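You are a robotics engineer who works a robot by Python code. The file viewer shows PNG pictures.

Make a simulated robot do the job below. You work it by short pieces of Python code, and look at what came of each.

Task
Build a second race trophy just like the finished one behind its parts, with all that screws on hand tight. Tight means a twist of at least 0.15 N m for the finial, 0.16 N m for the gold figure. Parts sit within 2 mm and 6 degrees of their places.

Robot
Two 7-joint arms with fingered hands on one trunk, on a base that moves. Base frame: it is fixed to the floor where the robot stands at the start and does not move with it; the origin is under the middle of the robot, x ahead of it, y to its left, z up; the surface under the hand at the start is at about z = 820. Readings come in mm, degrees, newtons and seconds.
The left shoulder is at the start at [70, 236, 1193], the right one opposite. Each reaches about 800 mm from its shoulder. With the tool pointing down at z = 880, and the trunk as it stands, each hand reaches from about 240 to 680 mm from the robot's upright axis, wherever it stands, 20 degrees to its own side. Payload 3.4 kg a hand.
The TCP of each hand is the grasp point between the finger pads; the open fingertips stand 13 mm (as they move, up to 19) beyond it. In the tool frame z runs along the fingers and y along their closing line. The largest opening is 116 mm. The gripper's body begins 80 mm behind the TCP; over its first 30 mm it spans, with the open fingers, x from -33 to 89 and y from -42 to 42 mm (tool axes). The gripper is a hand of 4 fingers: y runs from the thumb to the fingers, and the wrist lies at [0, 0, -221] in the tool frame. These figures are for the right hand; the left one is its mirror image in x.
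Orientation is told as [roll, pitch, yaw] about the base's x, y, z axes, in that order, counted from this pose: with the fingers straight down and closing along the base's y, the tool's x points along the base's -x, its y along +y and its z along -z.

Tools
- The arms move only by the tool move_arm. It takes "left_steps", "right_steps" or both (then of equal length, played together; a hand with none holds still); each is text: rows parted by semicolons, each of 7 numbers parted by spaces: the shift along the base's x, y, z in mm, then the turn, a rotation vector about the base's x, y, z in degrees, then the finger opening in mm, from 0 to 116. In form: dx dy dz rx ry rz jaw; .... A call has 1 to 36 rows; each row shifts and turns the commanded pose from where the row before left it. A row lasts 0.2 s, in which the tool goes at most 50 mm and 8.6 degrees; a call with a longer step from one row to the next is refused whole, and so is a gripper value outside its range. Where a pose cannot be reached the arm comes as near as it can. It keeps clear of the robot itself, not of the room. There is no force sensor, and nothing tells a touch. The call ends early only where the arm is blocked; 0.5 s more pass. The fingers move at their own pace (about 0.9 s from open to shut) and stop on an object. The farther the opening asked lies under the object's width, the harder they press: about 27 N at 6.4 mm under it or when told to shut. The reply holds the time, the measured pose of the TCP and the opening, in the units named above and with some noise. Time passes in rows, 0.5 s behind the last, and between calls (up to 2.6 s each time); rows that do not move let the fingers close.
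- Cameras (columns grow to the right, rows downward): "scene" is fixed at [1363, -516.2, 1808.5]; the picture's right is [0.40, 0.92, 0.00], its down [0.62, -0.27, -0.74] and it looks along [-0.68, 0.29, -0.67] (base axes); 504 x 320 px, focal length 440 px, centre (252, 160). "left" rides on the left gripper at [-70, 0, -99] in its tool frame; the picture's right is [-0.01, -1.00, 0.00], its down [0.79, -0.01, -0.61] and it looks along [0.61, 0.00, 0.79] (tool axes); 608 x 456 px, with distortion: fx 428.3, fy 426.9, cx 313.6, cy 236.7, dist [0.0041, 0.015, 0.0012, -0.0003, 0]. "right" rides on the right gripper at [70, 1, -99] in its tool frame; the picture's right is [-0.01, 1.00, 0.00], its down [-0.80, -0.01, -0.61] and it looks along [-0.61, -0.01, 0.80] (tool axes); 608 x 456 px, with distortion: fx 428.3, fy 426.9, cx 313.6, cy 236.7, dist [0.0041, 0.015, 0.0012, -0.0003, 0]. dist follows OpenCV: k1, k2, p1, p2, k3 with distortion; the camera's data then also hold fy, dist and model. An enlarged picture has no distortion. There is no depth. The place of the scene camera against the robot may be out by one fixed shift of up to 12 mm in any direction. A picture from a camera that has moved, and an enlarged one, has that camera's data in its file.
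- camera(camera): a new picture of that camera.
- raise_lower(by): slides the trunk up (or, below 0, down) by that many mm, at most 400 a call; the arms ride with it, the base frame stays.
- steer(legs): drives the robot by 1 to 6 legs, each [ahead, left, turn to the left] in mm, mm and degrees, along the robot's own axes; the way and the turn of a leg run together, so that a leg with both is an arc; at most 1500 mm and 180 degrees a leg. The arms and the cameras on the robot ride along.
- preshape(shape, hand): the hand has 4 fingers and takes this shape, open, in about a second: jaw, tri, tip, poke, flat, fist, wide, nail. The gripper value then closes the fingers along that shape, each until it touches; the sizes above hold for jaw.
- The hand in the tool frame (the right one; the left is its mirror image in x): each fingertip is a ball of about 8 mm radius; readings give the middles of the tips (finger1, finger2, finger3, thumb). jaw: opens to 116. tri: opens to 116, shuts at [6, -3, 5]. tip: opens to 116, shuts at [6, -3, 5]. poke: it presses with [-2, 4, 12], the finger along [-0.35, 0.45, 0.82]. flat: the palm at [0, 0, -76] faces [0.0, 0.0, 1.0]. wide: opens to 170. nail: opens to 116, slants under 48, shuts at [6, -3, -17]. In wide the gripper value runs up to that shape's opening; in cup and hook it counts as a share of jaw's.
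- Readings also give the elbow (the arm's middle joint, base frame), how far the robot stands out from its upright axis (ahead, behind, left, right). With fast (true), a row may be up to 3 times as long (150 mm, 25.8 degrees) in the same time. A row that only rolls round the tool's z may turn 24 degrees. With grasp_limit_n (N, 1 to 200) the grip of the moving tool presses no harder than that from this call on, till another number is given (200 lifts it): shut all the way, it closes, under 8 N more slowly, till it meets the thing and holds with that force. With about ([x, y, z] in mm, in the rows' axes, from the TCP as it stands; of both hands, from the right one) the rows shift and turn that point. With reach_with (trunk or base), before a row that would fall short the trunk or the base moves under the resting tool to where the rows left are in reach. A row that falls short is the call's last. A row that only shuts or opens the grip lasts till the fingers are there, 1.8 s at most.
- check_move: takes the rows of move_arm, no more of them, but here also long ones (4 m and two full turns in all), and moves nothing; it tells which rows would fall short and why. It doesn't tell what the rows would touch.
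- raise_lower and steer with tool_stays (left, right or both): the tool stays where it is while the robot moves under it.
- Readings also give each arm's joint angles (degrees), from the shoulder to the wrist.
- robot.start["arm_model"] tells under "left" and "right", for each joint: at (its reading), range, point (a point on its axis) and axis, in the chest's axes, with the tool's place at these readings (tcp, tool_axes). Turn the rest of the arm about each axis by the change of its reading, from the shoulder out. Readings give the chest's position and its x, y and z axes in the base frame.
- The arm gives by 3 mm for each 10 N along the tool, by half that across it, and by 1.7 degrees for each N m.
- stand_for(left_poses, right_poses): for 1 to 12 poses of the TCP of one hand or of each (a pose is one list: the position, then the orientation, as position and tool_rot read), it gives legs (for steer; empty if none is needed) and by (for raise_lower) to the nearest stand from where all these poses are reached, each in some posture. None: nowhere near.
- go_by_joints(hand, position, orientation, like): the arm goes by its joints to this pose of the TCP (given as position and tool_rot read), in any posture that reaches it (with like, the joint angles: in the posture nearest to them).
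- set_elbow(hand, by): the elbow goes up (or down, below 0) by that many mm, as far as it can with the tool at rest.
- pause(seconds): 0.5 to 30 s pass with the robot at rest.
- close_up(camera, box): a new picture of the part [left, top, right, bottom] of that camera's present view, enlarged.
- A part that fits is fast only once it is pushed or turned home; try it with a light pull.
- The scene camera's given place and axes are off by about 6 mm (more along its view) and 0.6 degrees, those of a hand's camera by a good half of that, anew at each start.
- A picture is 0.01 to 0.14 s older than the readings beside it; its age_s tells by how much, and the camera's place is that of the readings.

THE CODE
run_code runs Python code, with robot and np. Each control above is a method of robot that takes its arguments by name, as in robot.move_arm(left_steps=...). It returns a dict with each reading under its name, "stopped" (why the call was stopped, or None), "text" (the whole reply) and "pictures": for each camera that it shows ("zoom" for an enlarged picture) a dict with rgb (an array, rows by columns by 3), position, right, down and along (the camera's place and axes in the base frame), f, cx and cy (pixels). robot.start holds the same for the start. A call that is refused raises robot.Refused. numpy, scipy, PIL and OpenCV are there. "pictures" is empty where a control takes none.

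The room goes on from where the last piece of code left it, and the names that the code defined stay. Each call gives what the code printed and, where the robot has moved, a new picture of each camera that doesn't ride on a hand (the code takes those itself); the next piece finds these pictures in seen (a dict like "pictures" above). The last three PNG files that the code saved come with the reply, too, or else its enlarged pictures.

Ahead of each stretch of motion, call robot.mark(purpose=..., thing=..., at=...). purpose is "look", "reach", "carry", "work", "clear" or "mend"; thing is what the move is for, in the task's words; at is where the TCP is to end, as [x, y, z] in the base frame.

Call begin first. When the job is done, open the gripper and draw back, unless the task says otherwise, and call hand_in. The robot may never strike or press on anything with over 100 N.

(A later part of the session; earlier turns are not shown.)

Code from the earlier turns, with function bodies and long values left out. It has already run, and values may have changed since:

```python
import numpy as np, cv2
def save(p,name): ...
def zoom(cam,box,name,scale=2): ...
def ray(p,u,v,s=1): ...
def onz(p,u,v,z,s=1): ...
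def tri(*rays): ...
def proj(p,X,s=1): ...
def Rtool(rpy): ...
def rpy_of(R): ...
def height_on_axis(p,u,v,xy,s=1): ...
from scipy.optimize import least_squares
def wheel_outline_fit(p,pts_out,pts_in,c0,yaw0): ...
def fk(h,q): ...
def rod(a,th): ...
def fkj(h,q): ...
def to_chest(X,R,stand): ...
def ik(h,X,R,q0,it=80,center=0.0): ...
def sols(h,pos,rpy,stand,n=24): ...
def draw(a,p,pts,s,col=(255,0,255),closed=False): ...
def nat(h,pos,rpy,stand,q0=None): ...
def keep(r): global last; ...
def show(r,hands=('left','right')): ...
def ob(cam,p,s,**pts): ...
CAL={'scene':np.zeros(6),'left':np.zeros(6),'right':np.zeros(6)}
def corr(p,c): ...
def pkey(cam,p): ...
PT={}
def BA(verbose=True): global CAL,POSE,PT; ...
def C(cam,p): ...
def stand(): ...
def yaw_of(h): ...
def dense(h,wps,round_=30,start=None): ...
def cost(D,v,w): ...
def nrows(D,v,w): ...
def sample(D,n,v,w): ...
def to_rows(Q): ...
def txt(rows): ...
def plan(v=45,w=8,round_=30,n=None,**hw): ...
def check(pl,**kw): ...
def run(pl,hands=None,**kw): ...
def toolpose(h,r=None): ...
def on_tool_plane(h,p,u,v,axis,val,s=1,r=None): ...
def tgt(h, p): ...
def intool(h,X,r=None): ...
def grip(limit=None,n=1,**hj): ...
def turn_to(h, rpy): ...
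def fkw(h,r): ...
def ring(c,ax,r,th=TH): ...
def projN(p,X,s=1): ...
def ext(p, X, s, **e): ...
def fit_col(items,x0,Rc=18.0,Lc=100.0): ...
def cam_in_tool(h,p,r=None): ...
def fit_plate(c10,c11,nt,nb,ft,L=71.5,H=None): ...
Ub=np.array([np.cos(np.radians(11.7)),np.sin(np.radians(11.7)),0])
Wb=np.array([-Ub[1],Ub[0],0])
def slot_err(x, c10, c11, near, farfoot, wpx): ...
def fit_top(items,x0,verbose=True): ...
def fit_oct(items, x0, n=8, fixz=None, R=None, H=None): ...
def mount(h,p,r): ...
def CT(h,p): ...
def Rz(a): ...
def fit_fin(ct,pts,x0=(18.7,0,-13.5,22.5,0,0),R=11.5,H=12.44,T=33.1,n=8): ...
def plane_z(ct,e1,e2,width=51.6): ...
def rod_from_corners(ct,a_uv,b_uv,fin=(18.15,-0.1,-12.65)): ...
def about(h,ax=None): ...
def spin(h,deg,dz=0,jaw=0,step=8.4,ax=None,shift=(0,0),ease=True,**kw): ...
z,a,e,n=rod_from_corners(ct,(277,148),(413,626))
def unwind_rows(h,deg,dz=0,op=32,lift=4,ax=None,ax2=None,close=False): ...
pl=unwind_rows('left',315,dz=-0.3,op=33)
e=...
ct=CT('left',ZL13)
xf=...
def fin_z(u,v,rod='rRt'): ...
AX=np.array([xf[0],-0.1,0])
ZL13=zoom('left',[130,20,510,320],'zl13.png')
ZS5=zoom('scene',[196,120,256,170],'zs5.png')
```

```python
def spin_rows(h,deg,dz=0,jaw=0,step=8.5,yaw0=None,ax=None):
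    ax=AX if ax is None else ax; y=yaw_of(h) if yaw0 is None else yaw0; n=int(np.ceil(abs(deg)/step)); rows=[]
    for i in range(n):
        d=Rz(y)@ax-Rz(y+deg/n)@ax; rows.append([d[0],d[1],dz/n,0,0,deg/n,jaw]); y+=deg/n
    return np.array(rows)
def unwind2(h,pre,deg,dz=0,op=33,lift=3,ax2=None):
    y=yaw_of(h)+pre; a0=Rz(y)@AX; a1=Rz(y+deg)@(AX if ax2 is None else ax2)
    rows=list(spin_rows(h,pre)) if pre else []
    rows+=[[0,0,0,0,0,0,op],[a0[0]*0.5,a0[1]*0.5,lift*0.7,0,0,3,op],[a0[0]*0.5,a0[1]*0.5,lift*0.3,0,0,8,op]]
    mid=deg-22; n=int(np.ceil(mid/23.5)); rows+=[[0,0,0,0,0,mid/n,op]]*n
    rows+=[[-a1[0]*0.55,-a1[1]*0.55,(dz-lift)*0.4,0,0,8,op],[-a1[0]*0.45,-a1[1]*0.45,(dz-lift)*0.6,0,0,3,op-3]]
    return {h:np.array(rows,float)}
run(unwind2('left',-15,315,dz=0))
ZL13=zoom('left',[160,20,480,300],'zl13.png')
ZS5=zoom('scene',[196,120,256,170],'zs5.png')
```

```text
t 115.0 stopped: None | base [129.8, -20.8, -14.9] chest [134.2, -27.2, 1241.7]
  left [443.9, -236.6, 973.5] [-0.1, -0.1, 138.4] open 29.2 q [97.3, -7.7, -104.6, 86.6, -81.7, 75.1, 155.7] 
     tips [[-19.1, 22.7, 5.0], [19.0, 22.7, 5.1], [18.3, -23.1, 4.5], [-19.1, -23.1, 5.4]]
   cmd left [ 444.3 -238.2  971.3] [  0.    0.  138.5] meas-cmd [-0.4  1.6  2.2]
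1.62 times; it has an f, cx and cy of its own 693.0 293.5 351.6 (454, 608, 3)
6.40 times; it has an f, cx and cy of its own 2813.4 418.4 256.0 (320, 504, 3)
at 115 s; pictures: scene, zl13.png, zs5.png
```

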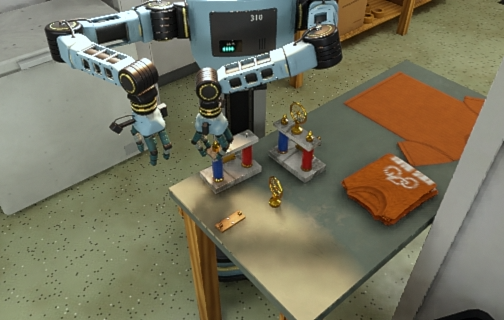

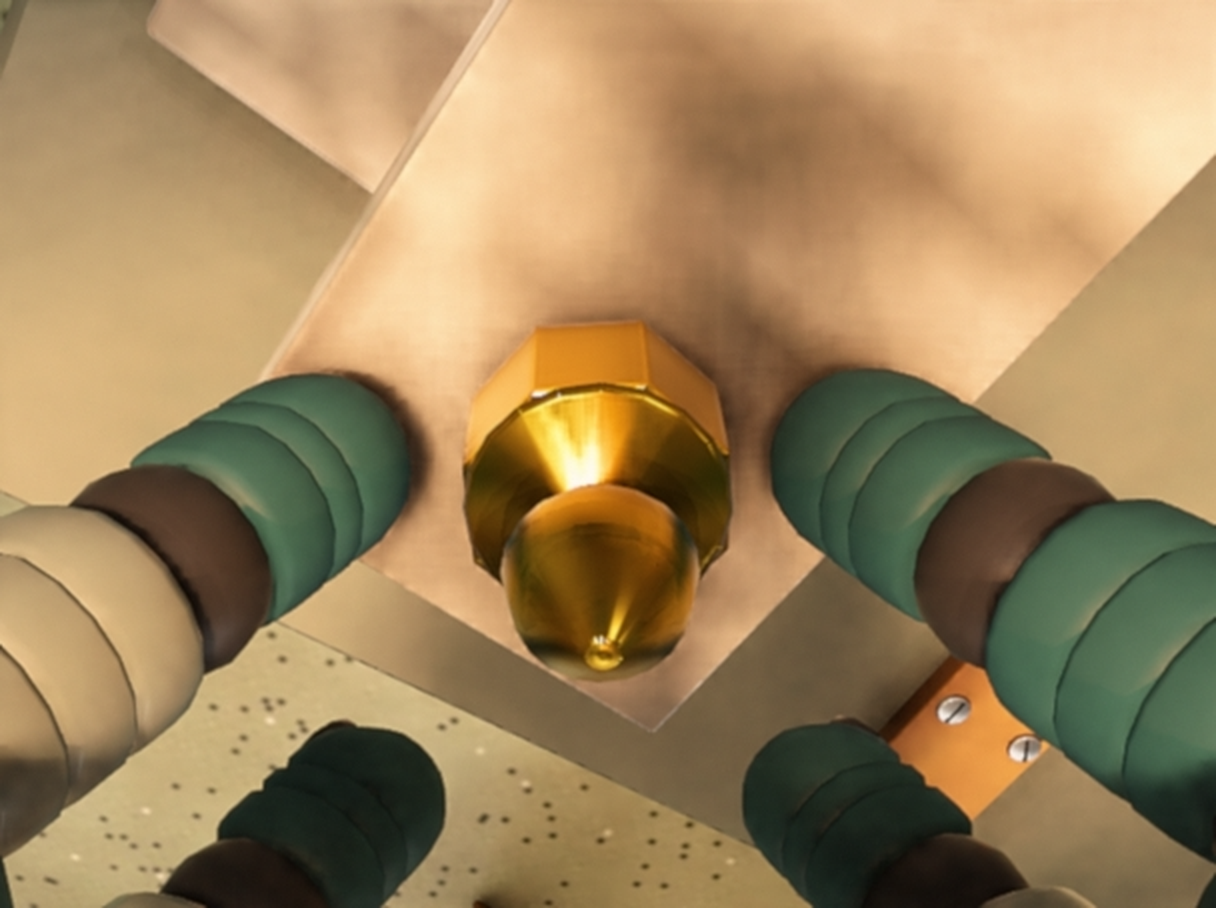

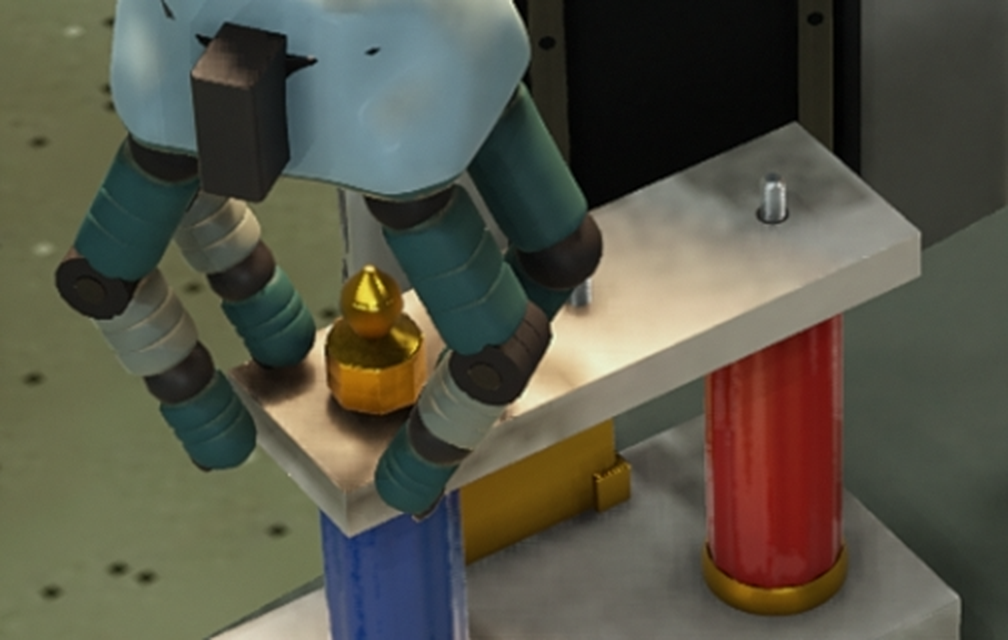

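```python
ct=CT('left',ZL13)
xf=fit_fin(ct,[(536,326,0),(643,321,0),(471,397,0),(715,385,0),(533,388,1),(648,382,1),(462,467,1),(729,454,1),(603,654,'tip')])
for z in (-14,-15,-16): print(z,np.linalg.norm((onz(ct,653,733,z,2)-xf[:3])[:2]))
print(fin_z(371,267.5))
def regrip_turn(xf,deg,dz0=0.0,dz=-0.5,lim=20):
    global AX
    a=(xf[3]-22.5+22.5)%45-22.5
    AX=np.array([xf[0],-0.1,0]); d=Rz(yaw_of('left'))@[0,0,0]
    rows=spin_rows('left',a,dz0,jaw=26) if abs(a)>0.3 else np.array([[0,0,dz0,0,0,0,26]])
    run({'left':np.vstack([rows,[[0,0,0,0,0,0,0]]])},grasp_limit_n=lim)
    spin('left',deg,dz=dz)
regrip_turn(xf,-300,dz0=-0.3,dz=-0.3)
ZL13=zoom('left',[130,20,510,320],'zl13.png')
```

```text
finial bottom xyz, corner, tilt x,y [ 17.23  -0.16 -12.01  25.45   0.22  -0.26] rms 0.072
-14 35.41614864436813
-15 36.20649755752617
-16 36.99698418670055
993.7018961452271
t 116.2 stopped: None | base [129.8, -20.8, -14.9] chest [134.2, -27.4, 1241.7]
  left [443.3, -236.6, 972.4] [0.0, -0.1, 141.3] open 17.7 q [97.4, -7.7, -104.7, 86.5, -81.5, 75.0, 158.5] 
     tips [[-19.2, 20.4, 4.1], [18.6, 11.0, 3.5], [18.6, -9.2, 4.3], [-18.3, -20.2, 4.5]]
   cmd left [ 444.9 -237.5  971. ] [  0.    0.  141.5] meas-cmd [-1.6  0.9  1.4]
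t 124.0 stopped: None | base [129.8, -20.8, -14.9] chest [134.6, -27.7, 1241.7]
  left [447.9, -218.8, 971.2] [-0.1, -0.1, -158.5] open 11.5 q [91.8, -2.6, -99.9, 91.1, -88.4, 80.0, -140.1] 
     tips [[-19.0, 16.0, 4.0], [18.5, 5.4, 4.0], [19.3, -4.2, 5.0], [-19.1, -14.5, 2.9]]
   cmd [ 447.5 -220.5  970.7] [   0.     0.  -158.5] meas-cmd [0.4 1.7 0.5]
1.51 times; it has an f, cx and cy of its own 646.8 294.1 328.1 (454, 608, 3)
at 124 s; pictures: scene, zl13.png
```

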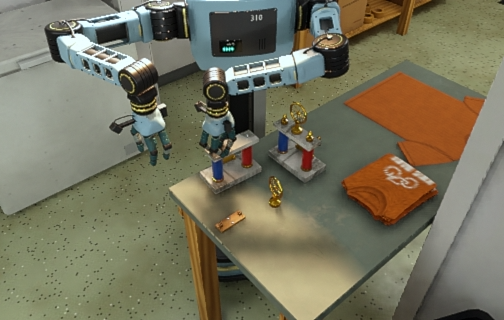

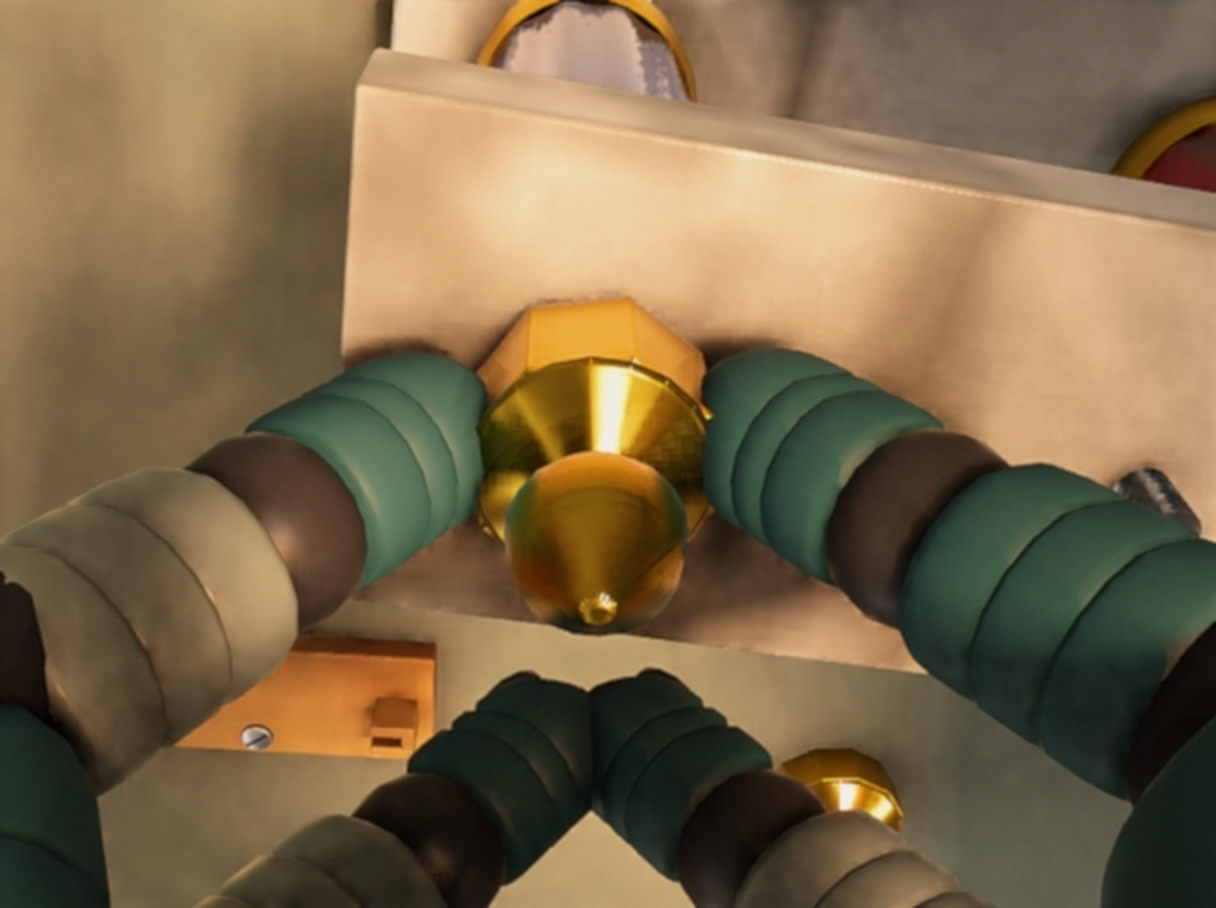

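```python
ct=CT('left',ZL13)
xf=fit_fin(ct,[(529,306,0),(629,296,0),(477,374,0),(700,351,0),(527,365,1),(634,355,1),(714,414,1),(597,609,'tip')],x0=(18,0,-12,28,0,0))
zp=plane_z(ct,[(357,85),(1216,229)],[(355,598),(921,672)]); print(zp,'gap',xf[2]-zp)
a=onz(ct,357,85,zp,2); b=onz(ct,1216,229,zp,2); e=(b-a)/np.linalg.norm(b-a); print('rod by plate',a+25*e+25.8*np.array([e[1],-e[0],0]))
```

```text
finial bottom xyz, corner, tilt x,y [ 17.     0.14 -13.15  28.89   0.09  -0.98] rms 0.104
-13.531259319018957 gap 0.38410290569217054
rod by plate [ 16.31  -0.95 -13.53]
at 124 s; pictures: none, as the robot has not moved
```

```python
run(unwind2('left',-22,321,dz=0.5,ax2=np.array([18.0,-0.1,0])))
ZL13=zoom('left',[160,20,480,300],'zl13.png')
ZS5=zoom('scene',[196,120,256,170],'zs5.png')
```

```text
t 129.5 stopped: None | base [129.8, -20.8, -14.9] chest [134.3, -27.9, 1244.1]
  left [444.5, -237.2, 973.6] [-0.1, -0.3, 140.4] open 30.4 q [98.7, -8.1, -106.0, 86.2, -79.8, 73.7, 157.0] 
     tips [[-18.8, 22.8, 4.3], [19.0, 23.1, 4.7], [18.9, -22.3, 3.8], [-19.0, -22.5, 5.2]]
   cmd left [ 445.3 -238.2  971.2] [  0.    0.  140.5] meas-cmd [-0.8  1.   2.4]
1.62 times; it has an f, cx and cy of its own 693.0 293.5 351.6 (454, 608, 3)
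6.40 times; it has an f, cx and cy of its own 2813.4 418.4 256.0 (320, 504, 3)
at 130 s; pictures: scene, zl13.png, zs5.png
```

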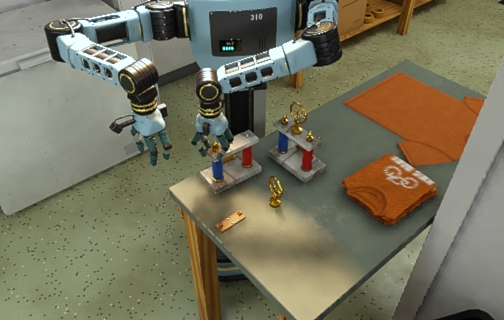

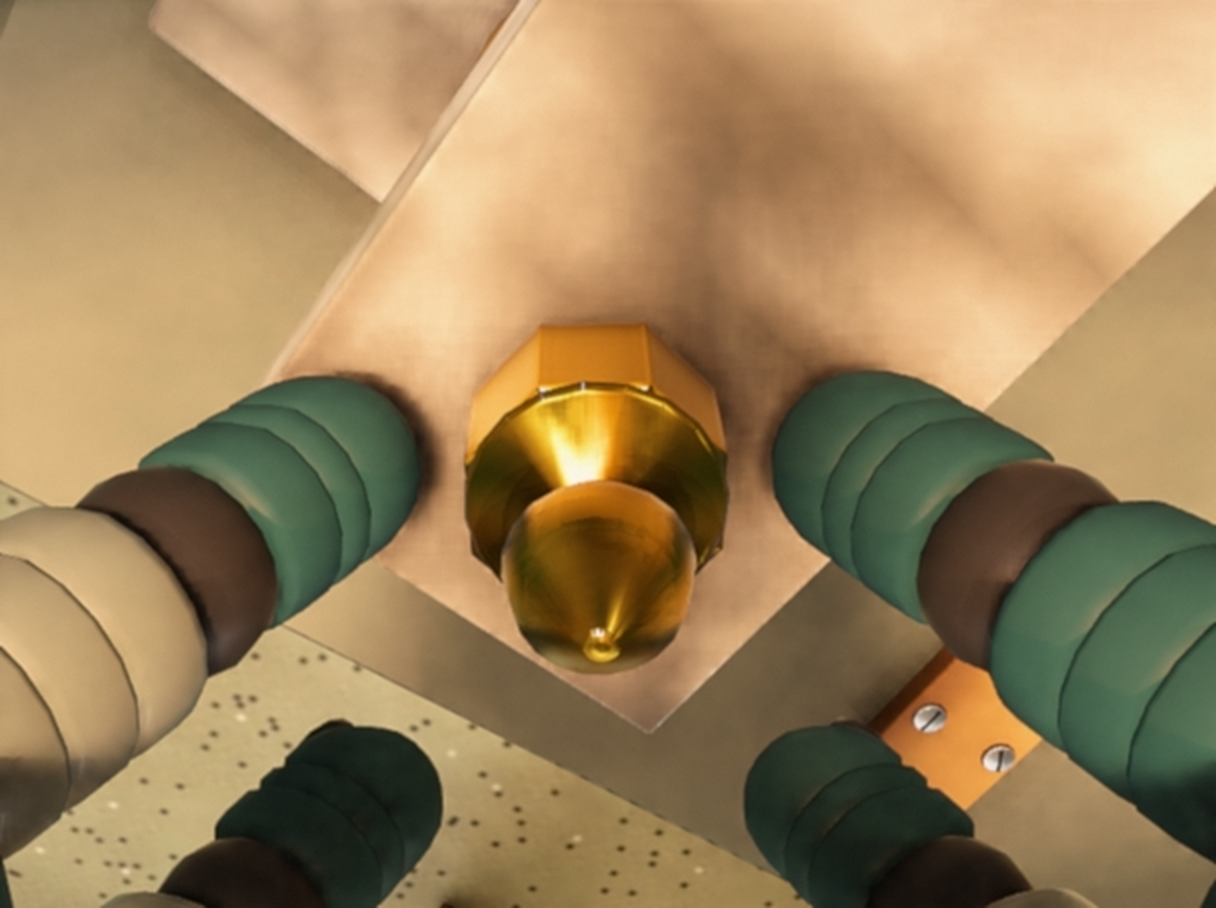

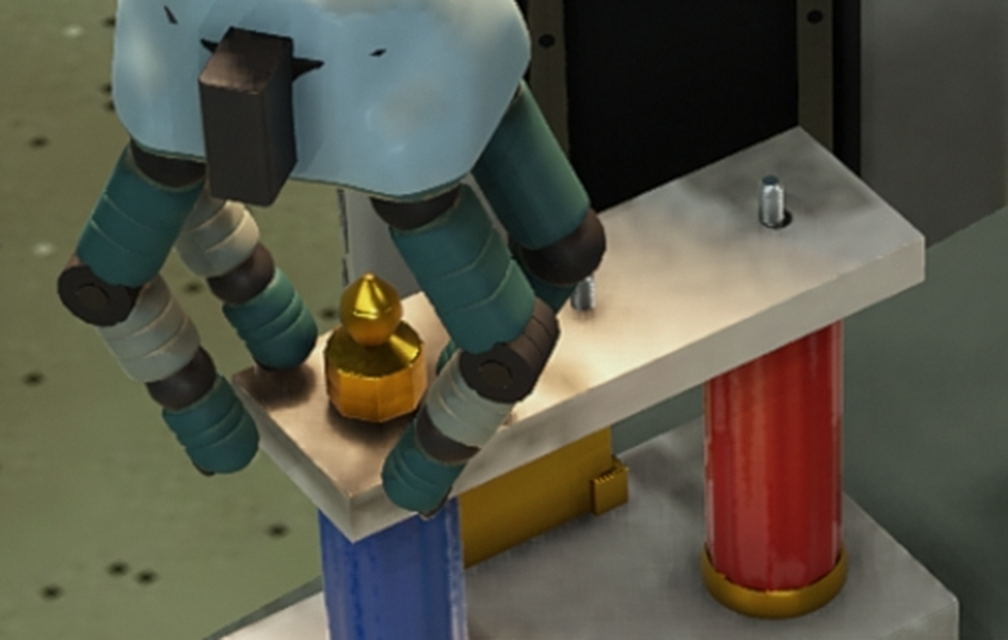

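```python
ct=CT('left',ZL13)
xf=fit_fin(ct,[(540,325,0),(645,323,0),(472,396,0),(715,391,0),(538,387,1),(651,384,1),(464,464,1),(728,457,1),(600,646,'tip')])
def regrip(xf,dz0=0.0,lim=20,xfix=None):
    global AX
    a=(xf[3]-22.5+22.5)%45-22.5
    AX=np.array([xf[0],-0.1,0]); rows=spin_rows('left',a,dz0,jaw=24) if abs(a)>0.3 else np.array([[0,0,dz0,0,0,0,24]])
    if xfix is not None:
        d=Rz(yaw_of('left')+a)@[xf[0]-xfix,0,0]; rows[-1,:2]+=d[:2]; AX[0]=xfix
    run({'left':np.vstack([rows,[[0,0,0,0,0,0,0]]*4])},grasp_limit_n=lim)
regrip(xf,dz0=0.3,lim=24)
AX[0]=(AX[0]+18.3)/2
spin('left',-300,dz=0)
ZL13=zoom('left',[130,20,510,320],'zl13.png')
ZS5=zoom('scene',[196,120,256,170],'zs5.png')
```

```text
finial bottom xyz, corner, tilt x,y [ 16.54  -0.13 -13.09  23.78   0.07   0.55] rms 0.087
t 131.3 stopped: None | base [129.8, -20.8, -14.9] chest [134.2, -27.7, 1244.1]
  left [444.4, -237.7, 972.6] [-0.1, -0.3, 141.8] open 14.7 q [98.7, -8.2, -106.1, 85.9, -79.7, 73.7, 158.2] 
     tips [[-19.1, 17.1, 2.8], [19.0, 4.4, 4.9], [18.7, -7.5, 3.6], [-18.5, -18.6, 2.6]]
   cmd left [ 445.5 -237.9  971.5] [  0.    0.  141.7] meas-cmd [-1.1  0.2  1.1]
t 139.8 stopped: None | base [129.8, -20.8, -14.9] chest [134.2, -28.4, 1242.3]
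  left [447.5, -220.4, 972.5] [-0.1, 0.4, -158.0] open 12.2 q [92.3, -2.8, -100.4, 91.3, -88.2, 79.6, -139.3] 
     tips [[-19.4, 14.4, 3.9], [19.0, 4.4, 4.9], [19.7, -4.5, 5.2], [-18.0, -15.3, 3.4]]
   cmd [ 448.1 -220.7  971.5] [   0.     0.  -158.3] meas-cmd [-0.6  0.3  1. ]
1.51 times; it has an f, cx and cy of its own 646.8 294.1 328.1 (454, 608, 3)
6.40 times; it has an f, cx and cy of its own 2813.4 418.4 256.0 (320, 504, 3)
at 140 s; pictures: scene, zl13.png, zs5.png
```

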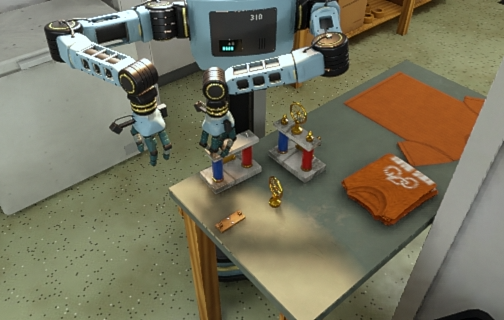

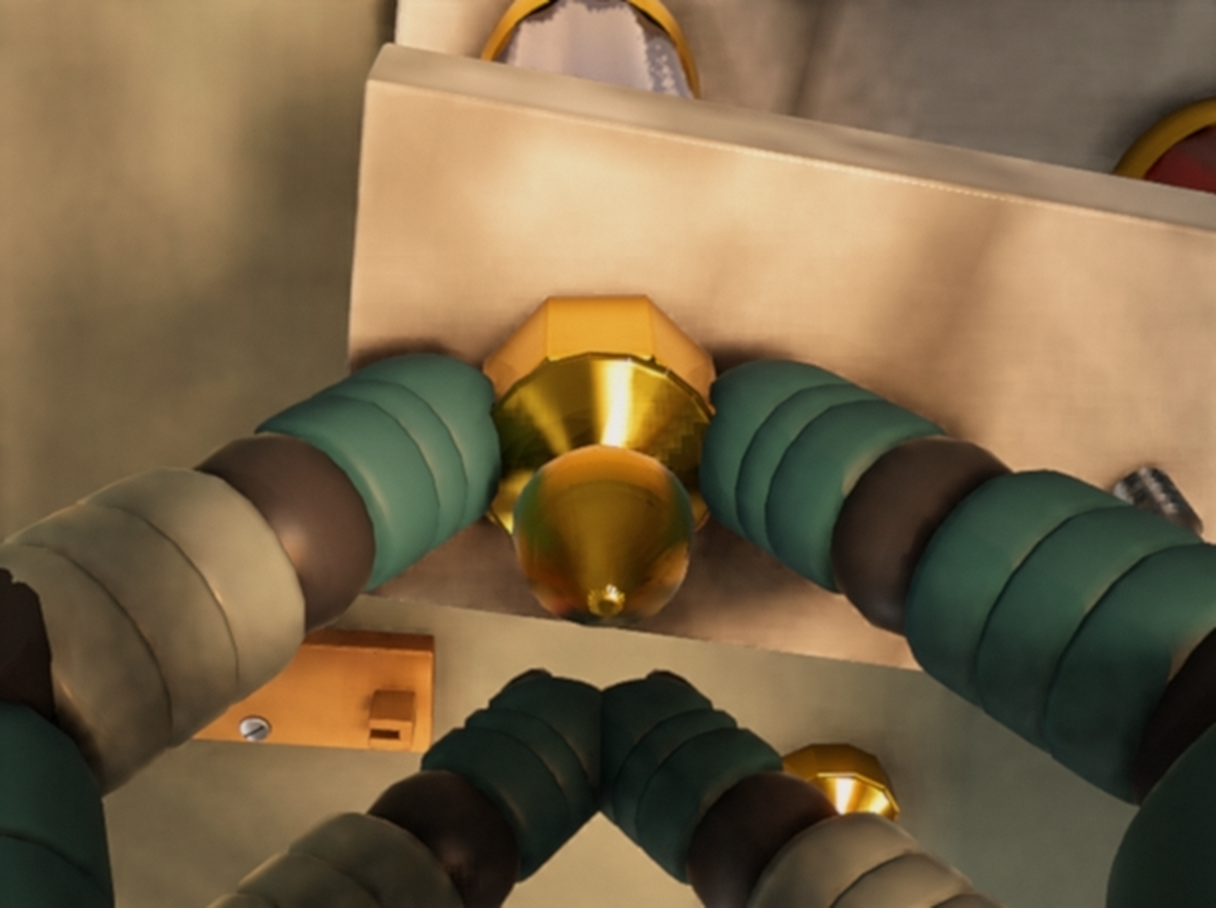

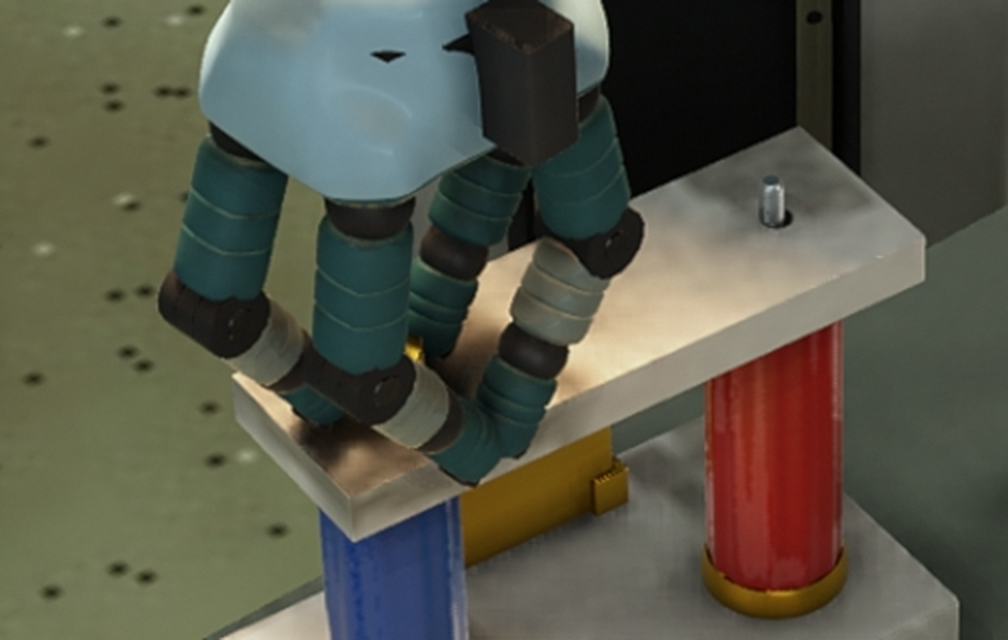

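```python
run(unwind2('left',-18,316,dz=0.2,ax2=np.array([18.3,-0.1,0])))
ZL13=zoom('left',[160,20,480,300],'zl13.png')
ZS5=zoom('scene',[196,120,256,170],'zs5.png')
ZR12=zoom('right',[275,312,375,387],'zr12.png')
```

```text
t 146.1 stopped: None | base [129.8, -20.8, -14.9] chest [132.8, -27.7, 1239.6]
  left [444.3, -239.6, 974.4] [-0.1, -0.1, 139.5] open 29.3 q [100.3, -8.6, -106.5, 85.8, -78.2, 73.2, 155.8] 
     tips [[-19.1, 22.3, 5.6], [19.3, 23.3, 4.9], [18.7, -22.8, 4.6], [-18.6, -23.3, 4.6]]
   cmd left [ 445.8 -239.   971.7] [  0.    0.  139.7] meas-cmd [-1.5 -0.6  2.7]
1.62 times; it has an f, cx and cy of its own 693.0 293.5 351.6 (454, 608, 3)
6.40 times; it has an f, cx and cy of its own 2813.4 418.4 256.0 (320, 504, 3)
6.06 times; it has an f, cx and cy of its own 2593.8 234.8 -457.1 (454, 608, 3)
at 146 s; pictures: scene, zl13.png, zs5.png, zr12.png
```

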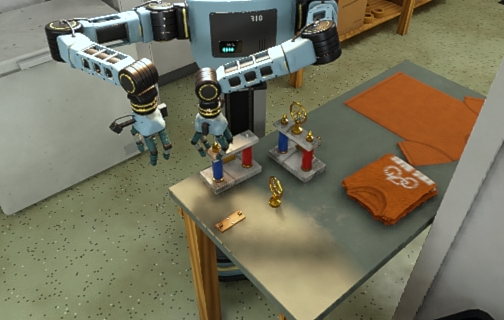

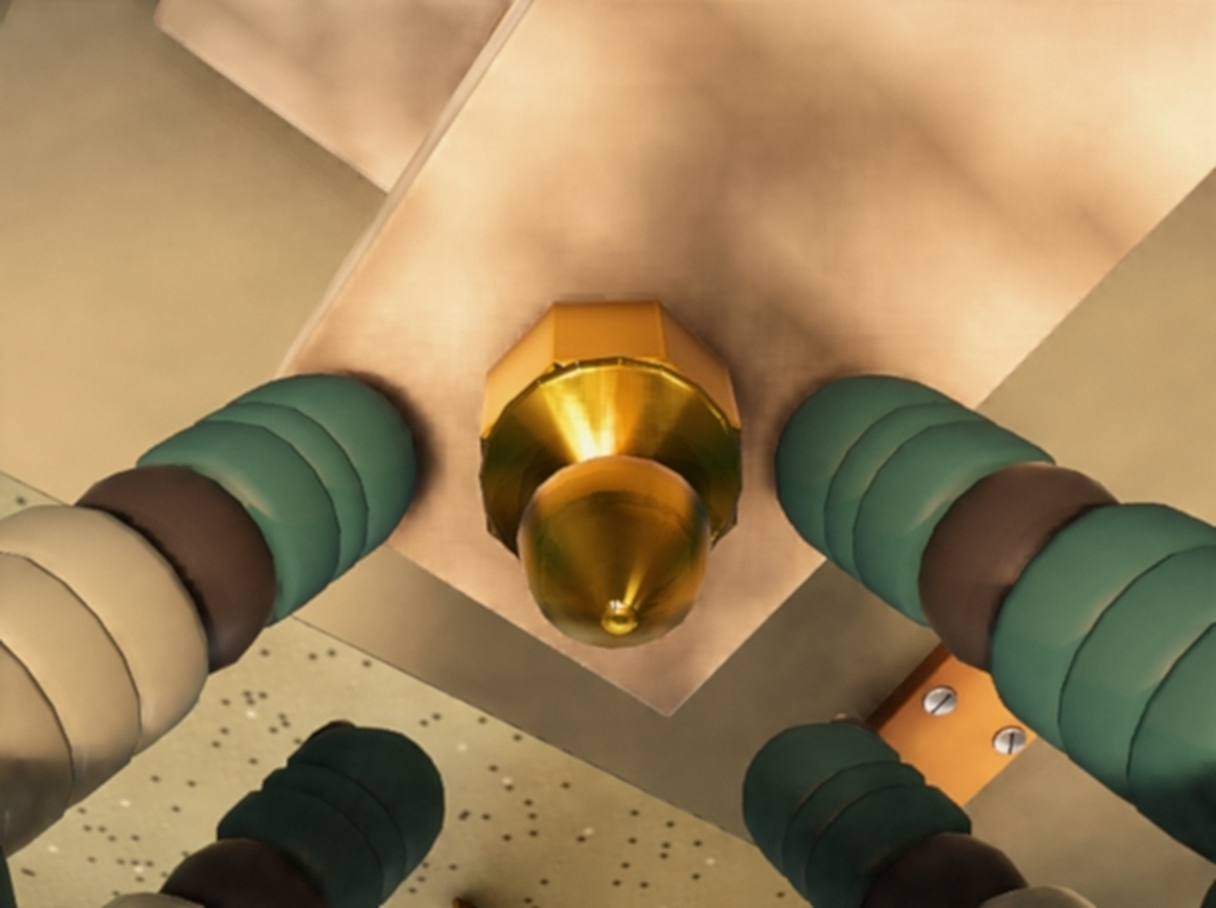

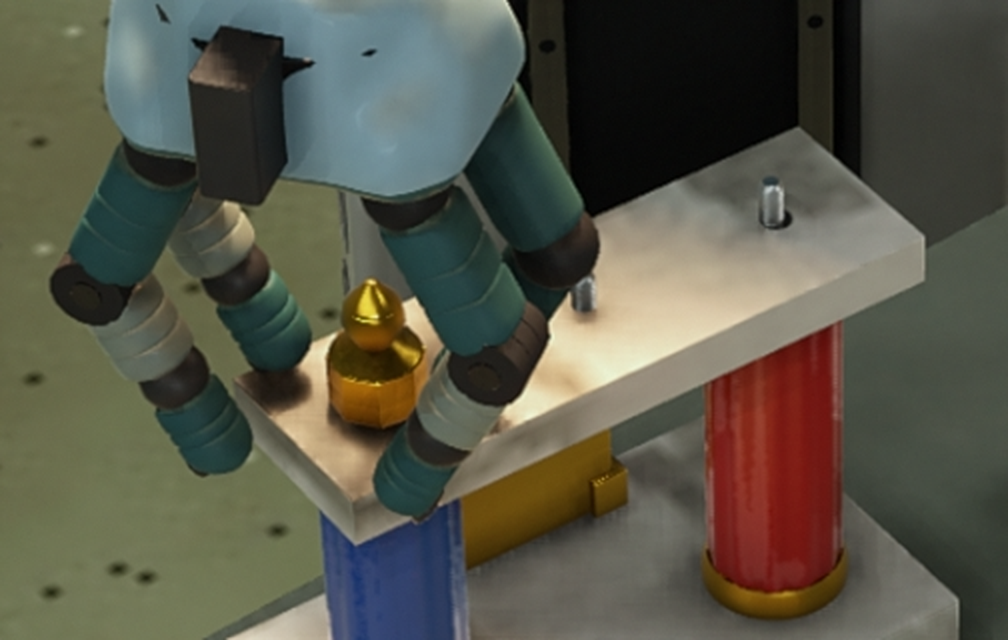

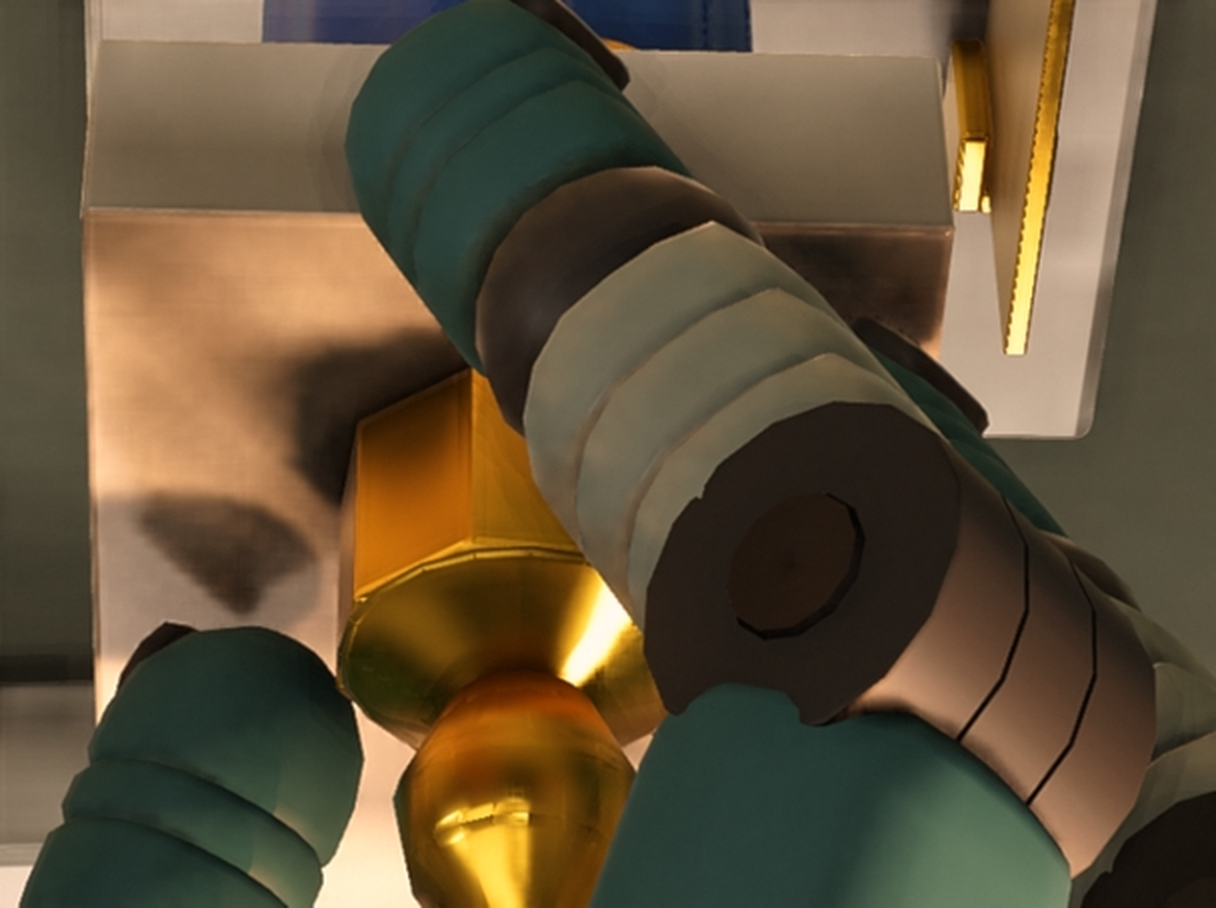

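```python
def line_res(p,A,B,uv):
    a=proj(p,A,2); b=proj(p,B,2); d=(b-a)/np.linalg.norm(b-a); e=np.array(uv)-a
    return (d[0]*e[1]-d[1]*e[0])/2/p['f']*np.linalg.norm((A+B)/2-p['position'])
def gap_fit(views,end='R',R=11.5,H=12.44,T=33.2,a0=160):
    # views: (picture, corners{}, edges[(name,uv)], finial pts); plate fixed, cameras shift freely
    c=np.r_[(PT['rRt']+PT['rLt'])[:2]/2,956.7]; M=dict(RF=c-79.8*Wb-25.8*Ub,RB=c-79.8*Wb+25.8*Ub,LF=c+79.8*Wb-25.8*Ub,LB=c+79.8*Wb+25.8*Ub)
    for k in list(M): M[k+'b']=M[k]-[0,0,13.3]
    E=dict(F=('RF','LF'),B=('RB','LB'),R=('RF','RB'),L=('LF','LB'))
    def res(x):
        out=[]
        for i,(p,cs,es,fp) in enumerate(views):
            dx=x[4+6*i:10+6*i]; q=corr(p,dx); out+=list(dx[:3]/30)+list(dx[3:]/3)
            for k,uv in cs.items(): out+=list((proj(q,M[k],2)-uv)/2/q['f']*np.linalg.norm(M[k]-q['position']))
            for k,uv in es: out.append(line_res(q,M[E[k][0]],M[E[k][1]],uv))
            for u,v,lv in fp:
                if lv=='tip': X=np.array([[x[0],x[1],x[2]+T]])
                else: a=np.radians(x[3])+np.arange(8)*np.pi/4; X=np.c_[x[0]+R*np.cos(a),x[1]+R*np.sin(a),np.full(8,x[2]+lv*H)]
                uv,z=projN(q,X,2); j=np.argmin(np.linalg.norm(uv-[u,v],axis=1)); out+=list((uv[j]-[u,v])/2/q['f']*z[j])
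        return out
    r=least_squares(res,np.r_[PT['r'+end+'t'][:2],957.5,a0,np.zeros(6*len(views))]); print('finial',r.x[:4].round(2),'gap',round(r.x[2]-956.7,2),'rms',np.sqrt(np.mean(r.fun**2)).round(3)); return r.x
fp=[(554,303,0),(657,302,0),(487,372,0),(729,368,0),(552,363,1),(664,361,1),(480,439,1),(742,432,1),(618,619,'tip')]
vl=(corr(ZL13,CAL['left']),dict(RB=(669,717)),[('F',(533,0)),('F',(283,372)),('B',(1216,167)),('B',(979,403)),('R',(386,546))],fp)
vr=(C('right',ZR12),dict(RB=(83,209),RF=(952,227)),[('B',(97,720))],[(471,369,0),(357,421,0),(469,541,1),(355,598,1)])
x=gap_fit([vl,vr],a0=139.6+23); x=gap_fit([vl],a0=139.6+23)
xf=fit_fin(CT('left',ZL13),fp)
```

```text
finial [ 429.93 -226.39  957.84  162.62] gap 1.14 rms 0.098
finial [ 430.21 -226.59  957.12  162.64] gap 0.42 rms 0.093
finial bottom xyz, corner, tilt x,y [ 17.69  -1.35 -15.35  23.93   0.05  -0.05] rms 0.087
at 146 s; pictures: none, as the robot has not moved
```

```python
def regrip(xf,dz0=0.0,lim=20,xfix=18.3,yfix=-0.1,k=0.7):
    global AX
    a=(xf[3]-22.5+22.5)%45-22.5; AX=np.array([xf[0],xf[1],0])
    rows=spin_rows('left',a,dz0,jaw=24) if abs(a)>0.3 else np.array([[0,0,dz0,0,0,0,24.]])
    d=Rz(yaw_of('left')+a)@(np.array([xf[0]-xfix,xf[1]-yfix,0])*k); rows[-1,:2]+=d[:2]; AX=np.array([xfix,yfix,0])
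    run({'left':np.vstack([rows,[[0,0,0,0,0,0,0]]*4])},grasp_limit_n=lim)
regrip(xf,dz0=-1.0,lim=11,xfix=18.0)
spin('left',-300,dz=-0.3)
ZL13=zoom('left',[130,20,510,320],'zl13.png')
ZS5=zoom('scene',[196,120,256,170],'zs5.png')
```

```text
t 148.0 stopped: None | base [129.8, -20.8, -14.9] chest [132.9, -27.8, 1239.6]
  left [445.4, -239.1, 972.7] [0.3, -0.1, 141.1] open 12.4 q [100.1, -8.1, -106.6, 86.3, -78.3, 72.6, 157.2] 
     tips [[-19.1, 16.3, 4.6], [18.8, 7.1, 5.6], [18.9, -5.0, 4.9], [-19.9, -17.9, 4.0]]
   cmd left [ 446.8 -238.1  970.7] [  0.    0.  141.2] meas-cmd [-1.4 -1.   2. ]
t 155.9 stopped: None | base [129.8, -20.8, -14.9] chest [133.5, -28.1, 1243.6]
  left [447.1, -222.2, 973.2] [-0.2, -0.3, -159.1] open 4.5 q [92.5, -3.2, -100.6, 90.2, -87.4, 79.2, -141.2] 
     tips [[-19.3, 4.7, 1.2], [19.3, 3.6, 3.8], [18.9, -2.0, 5.2], [-19.1, -8.1, 2.4]]
   cmd [ 449.7 -220.3  970.4] [   0.     0.  -158.8] meas-cmd [-2.6 -1.9  2.8]
1.51 times; it has an f, cx and cy of its own 646.8 294.1 328.1 (454, 608, 3)
6.40 times; it has an f, cx and cy of its own 2813.4 418.4 256.0 (320, 504, 3)
at 156 s; pictures: scene, zl13.png, zs5.png
```

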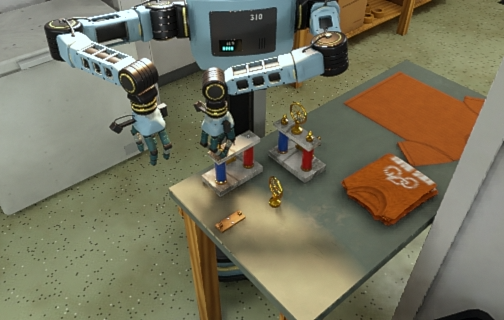

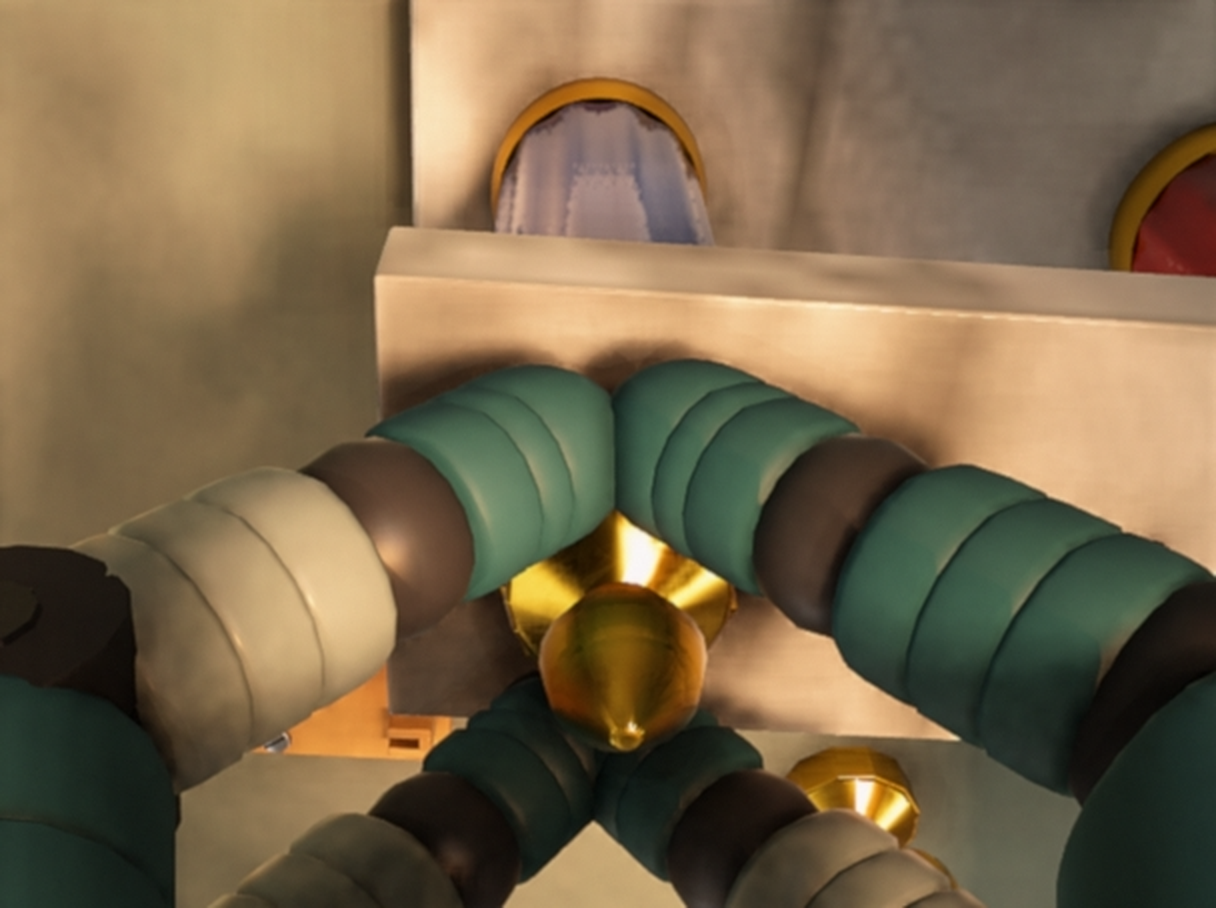

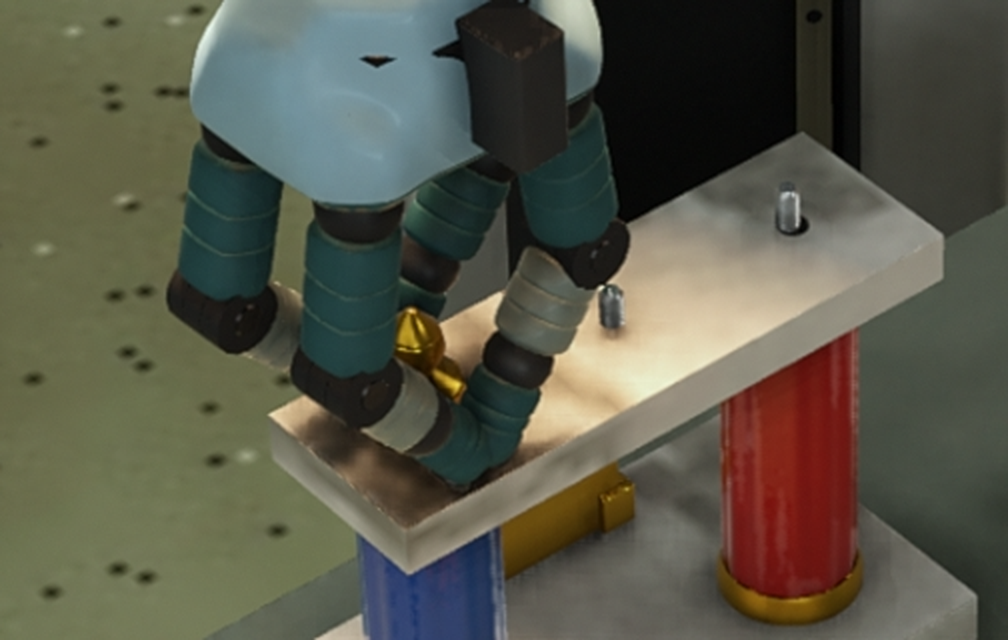

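```python
robot.mark(purpose='mend',thing='finial',at=[449,-220,972])
run({'left':np.array([[0,0,1.5,0,0,0,32],[0,0,0,0,0,0,32]],float)})
ZL13=zoom('left',[130,20,510,340],'zl13.png')
ZS5=zoom('scene',[192,122,276,202],'zs5.png')
ZR12=zoom('right',[225,195,425,420],'zr12.png')
```

```text
t 156.6 stopped: None | base [129.8, -20.8, -14.9] chest [134.2, -27.8, 1243.9]
  left [448.4, -220.0, 975.2] [-0.3, -0.1, -158.9] open 32.2 q [92.7, -2.9, -100.4, 90.5, -87.3, 79.5, -140.9] 
     tips [[-18.8, 24.7, 4.6], [19.4, 23.8, 5.8], [19.2, -23.7, 5.2], [-18.6, -24.7, 3.4]]
   cmd left [ 449.7 -220.3  971.9] [   0.     0.  -158.8] meas-cmd [-1.3  0.3  3.3]
1.42 times; it has an f, cx and cy of its own 606.6 294.8 307.7 (454, 608, 3)
4.00 times; it has an f, cx and cy of its own 1758.4 324.0 152.0 (320, 504, 3)
2.02 times; it has an f, cx and cy of its own 863.9 280.9 84.3 (454, 608, 3)
at 157 s; pictures: scene, zl13.png, zs5.png, zr12.png
```

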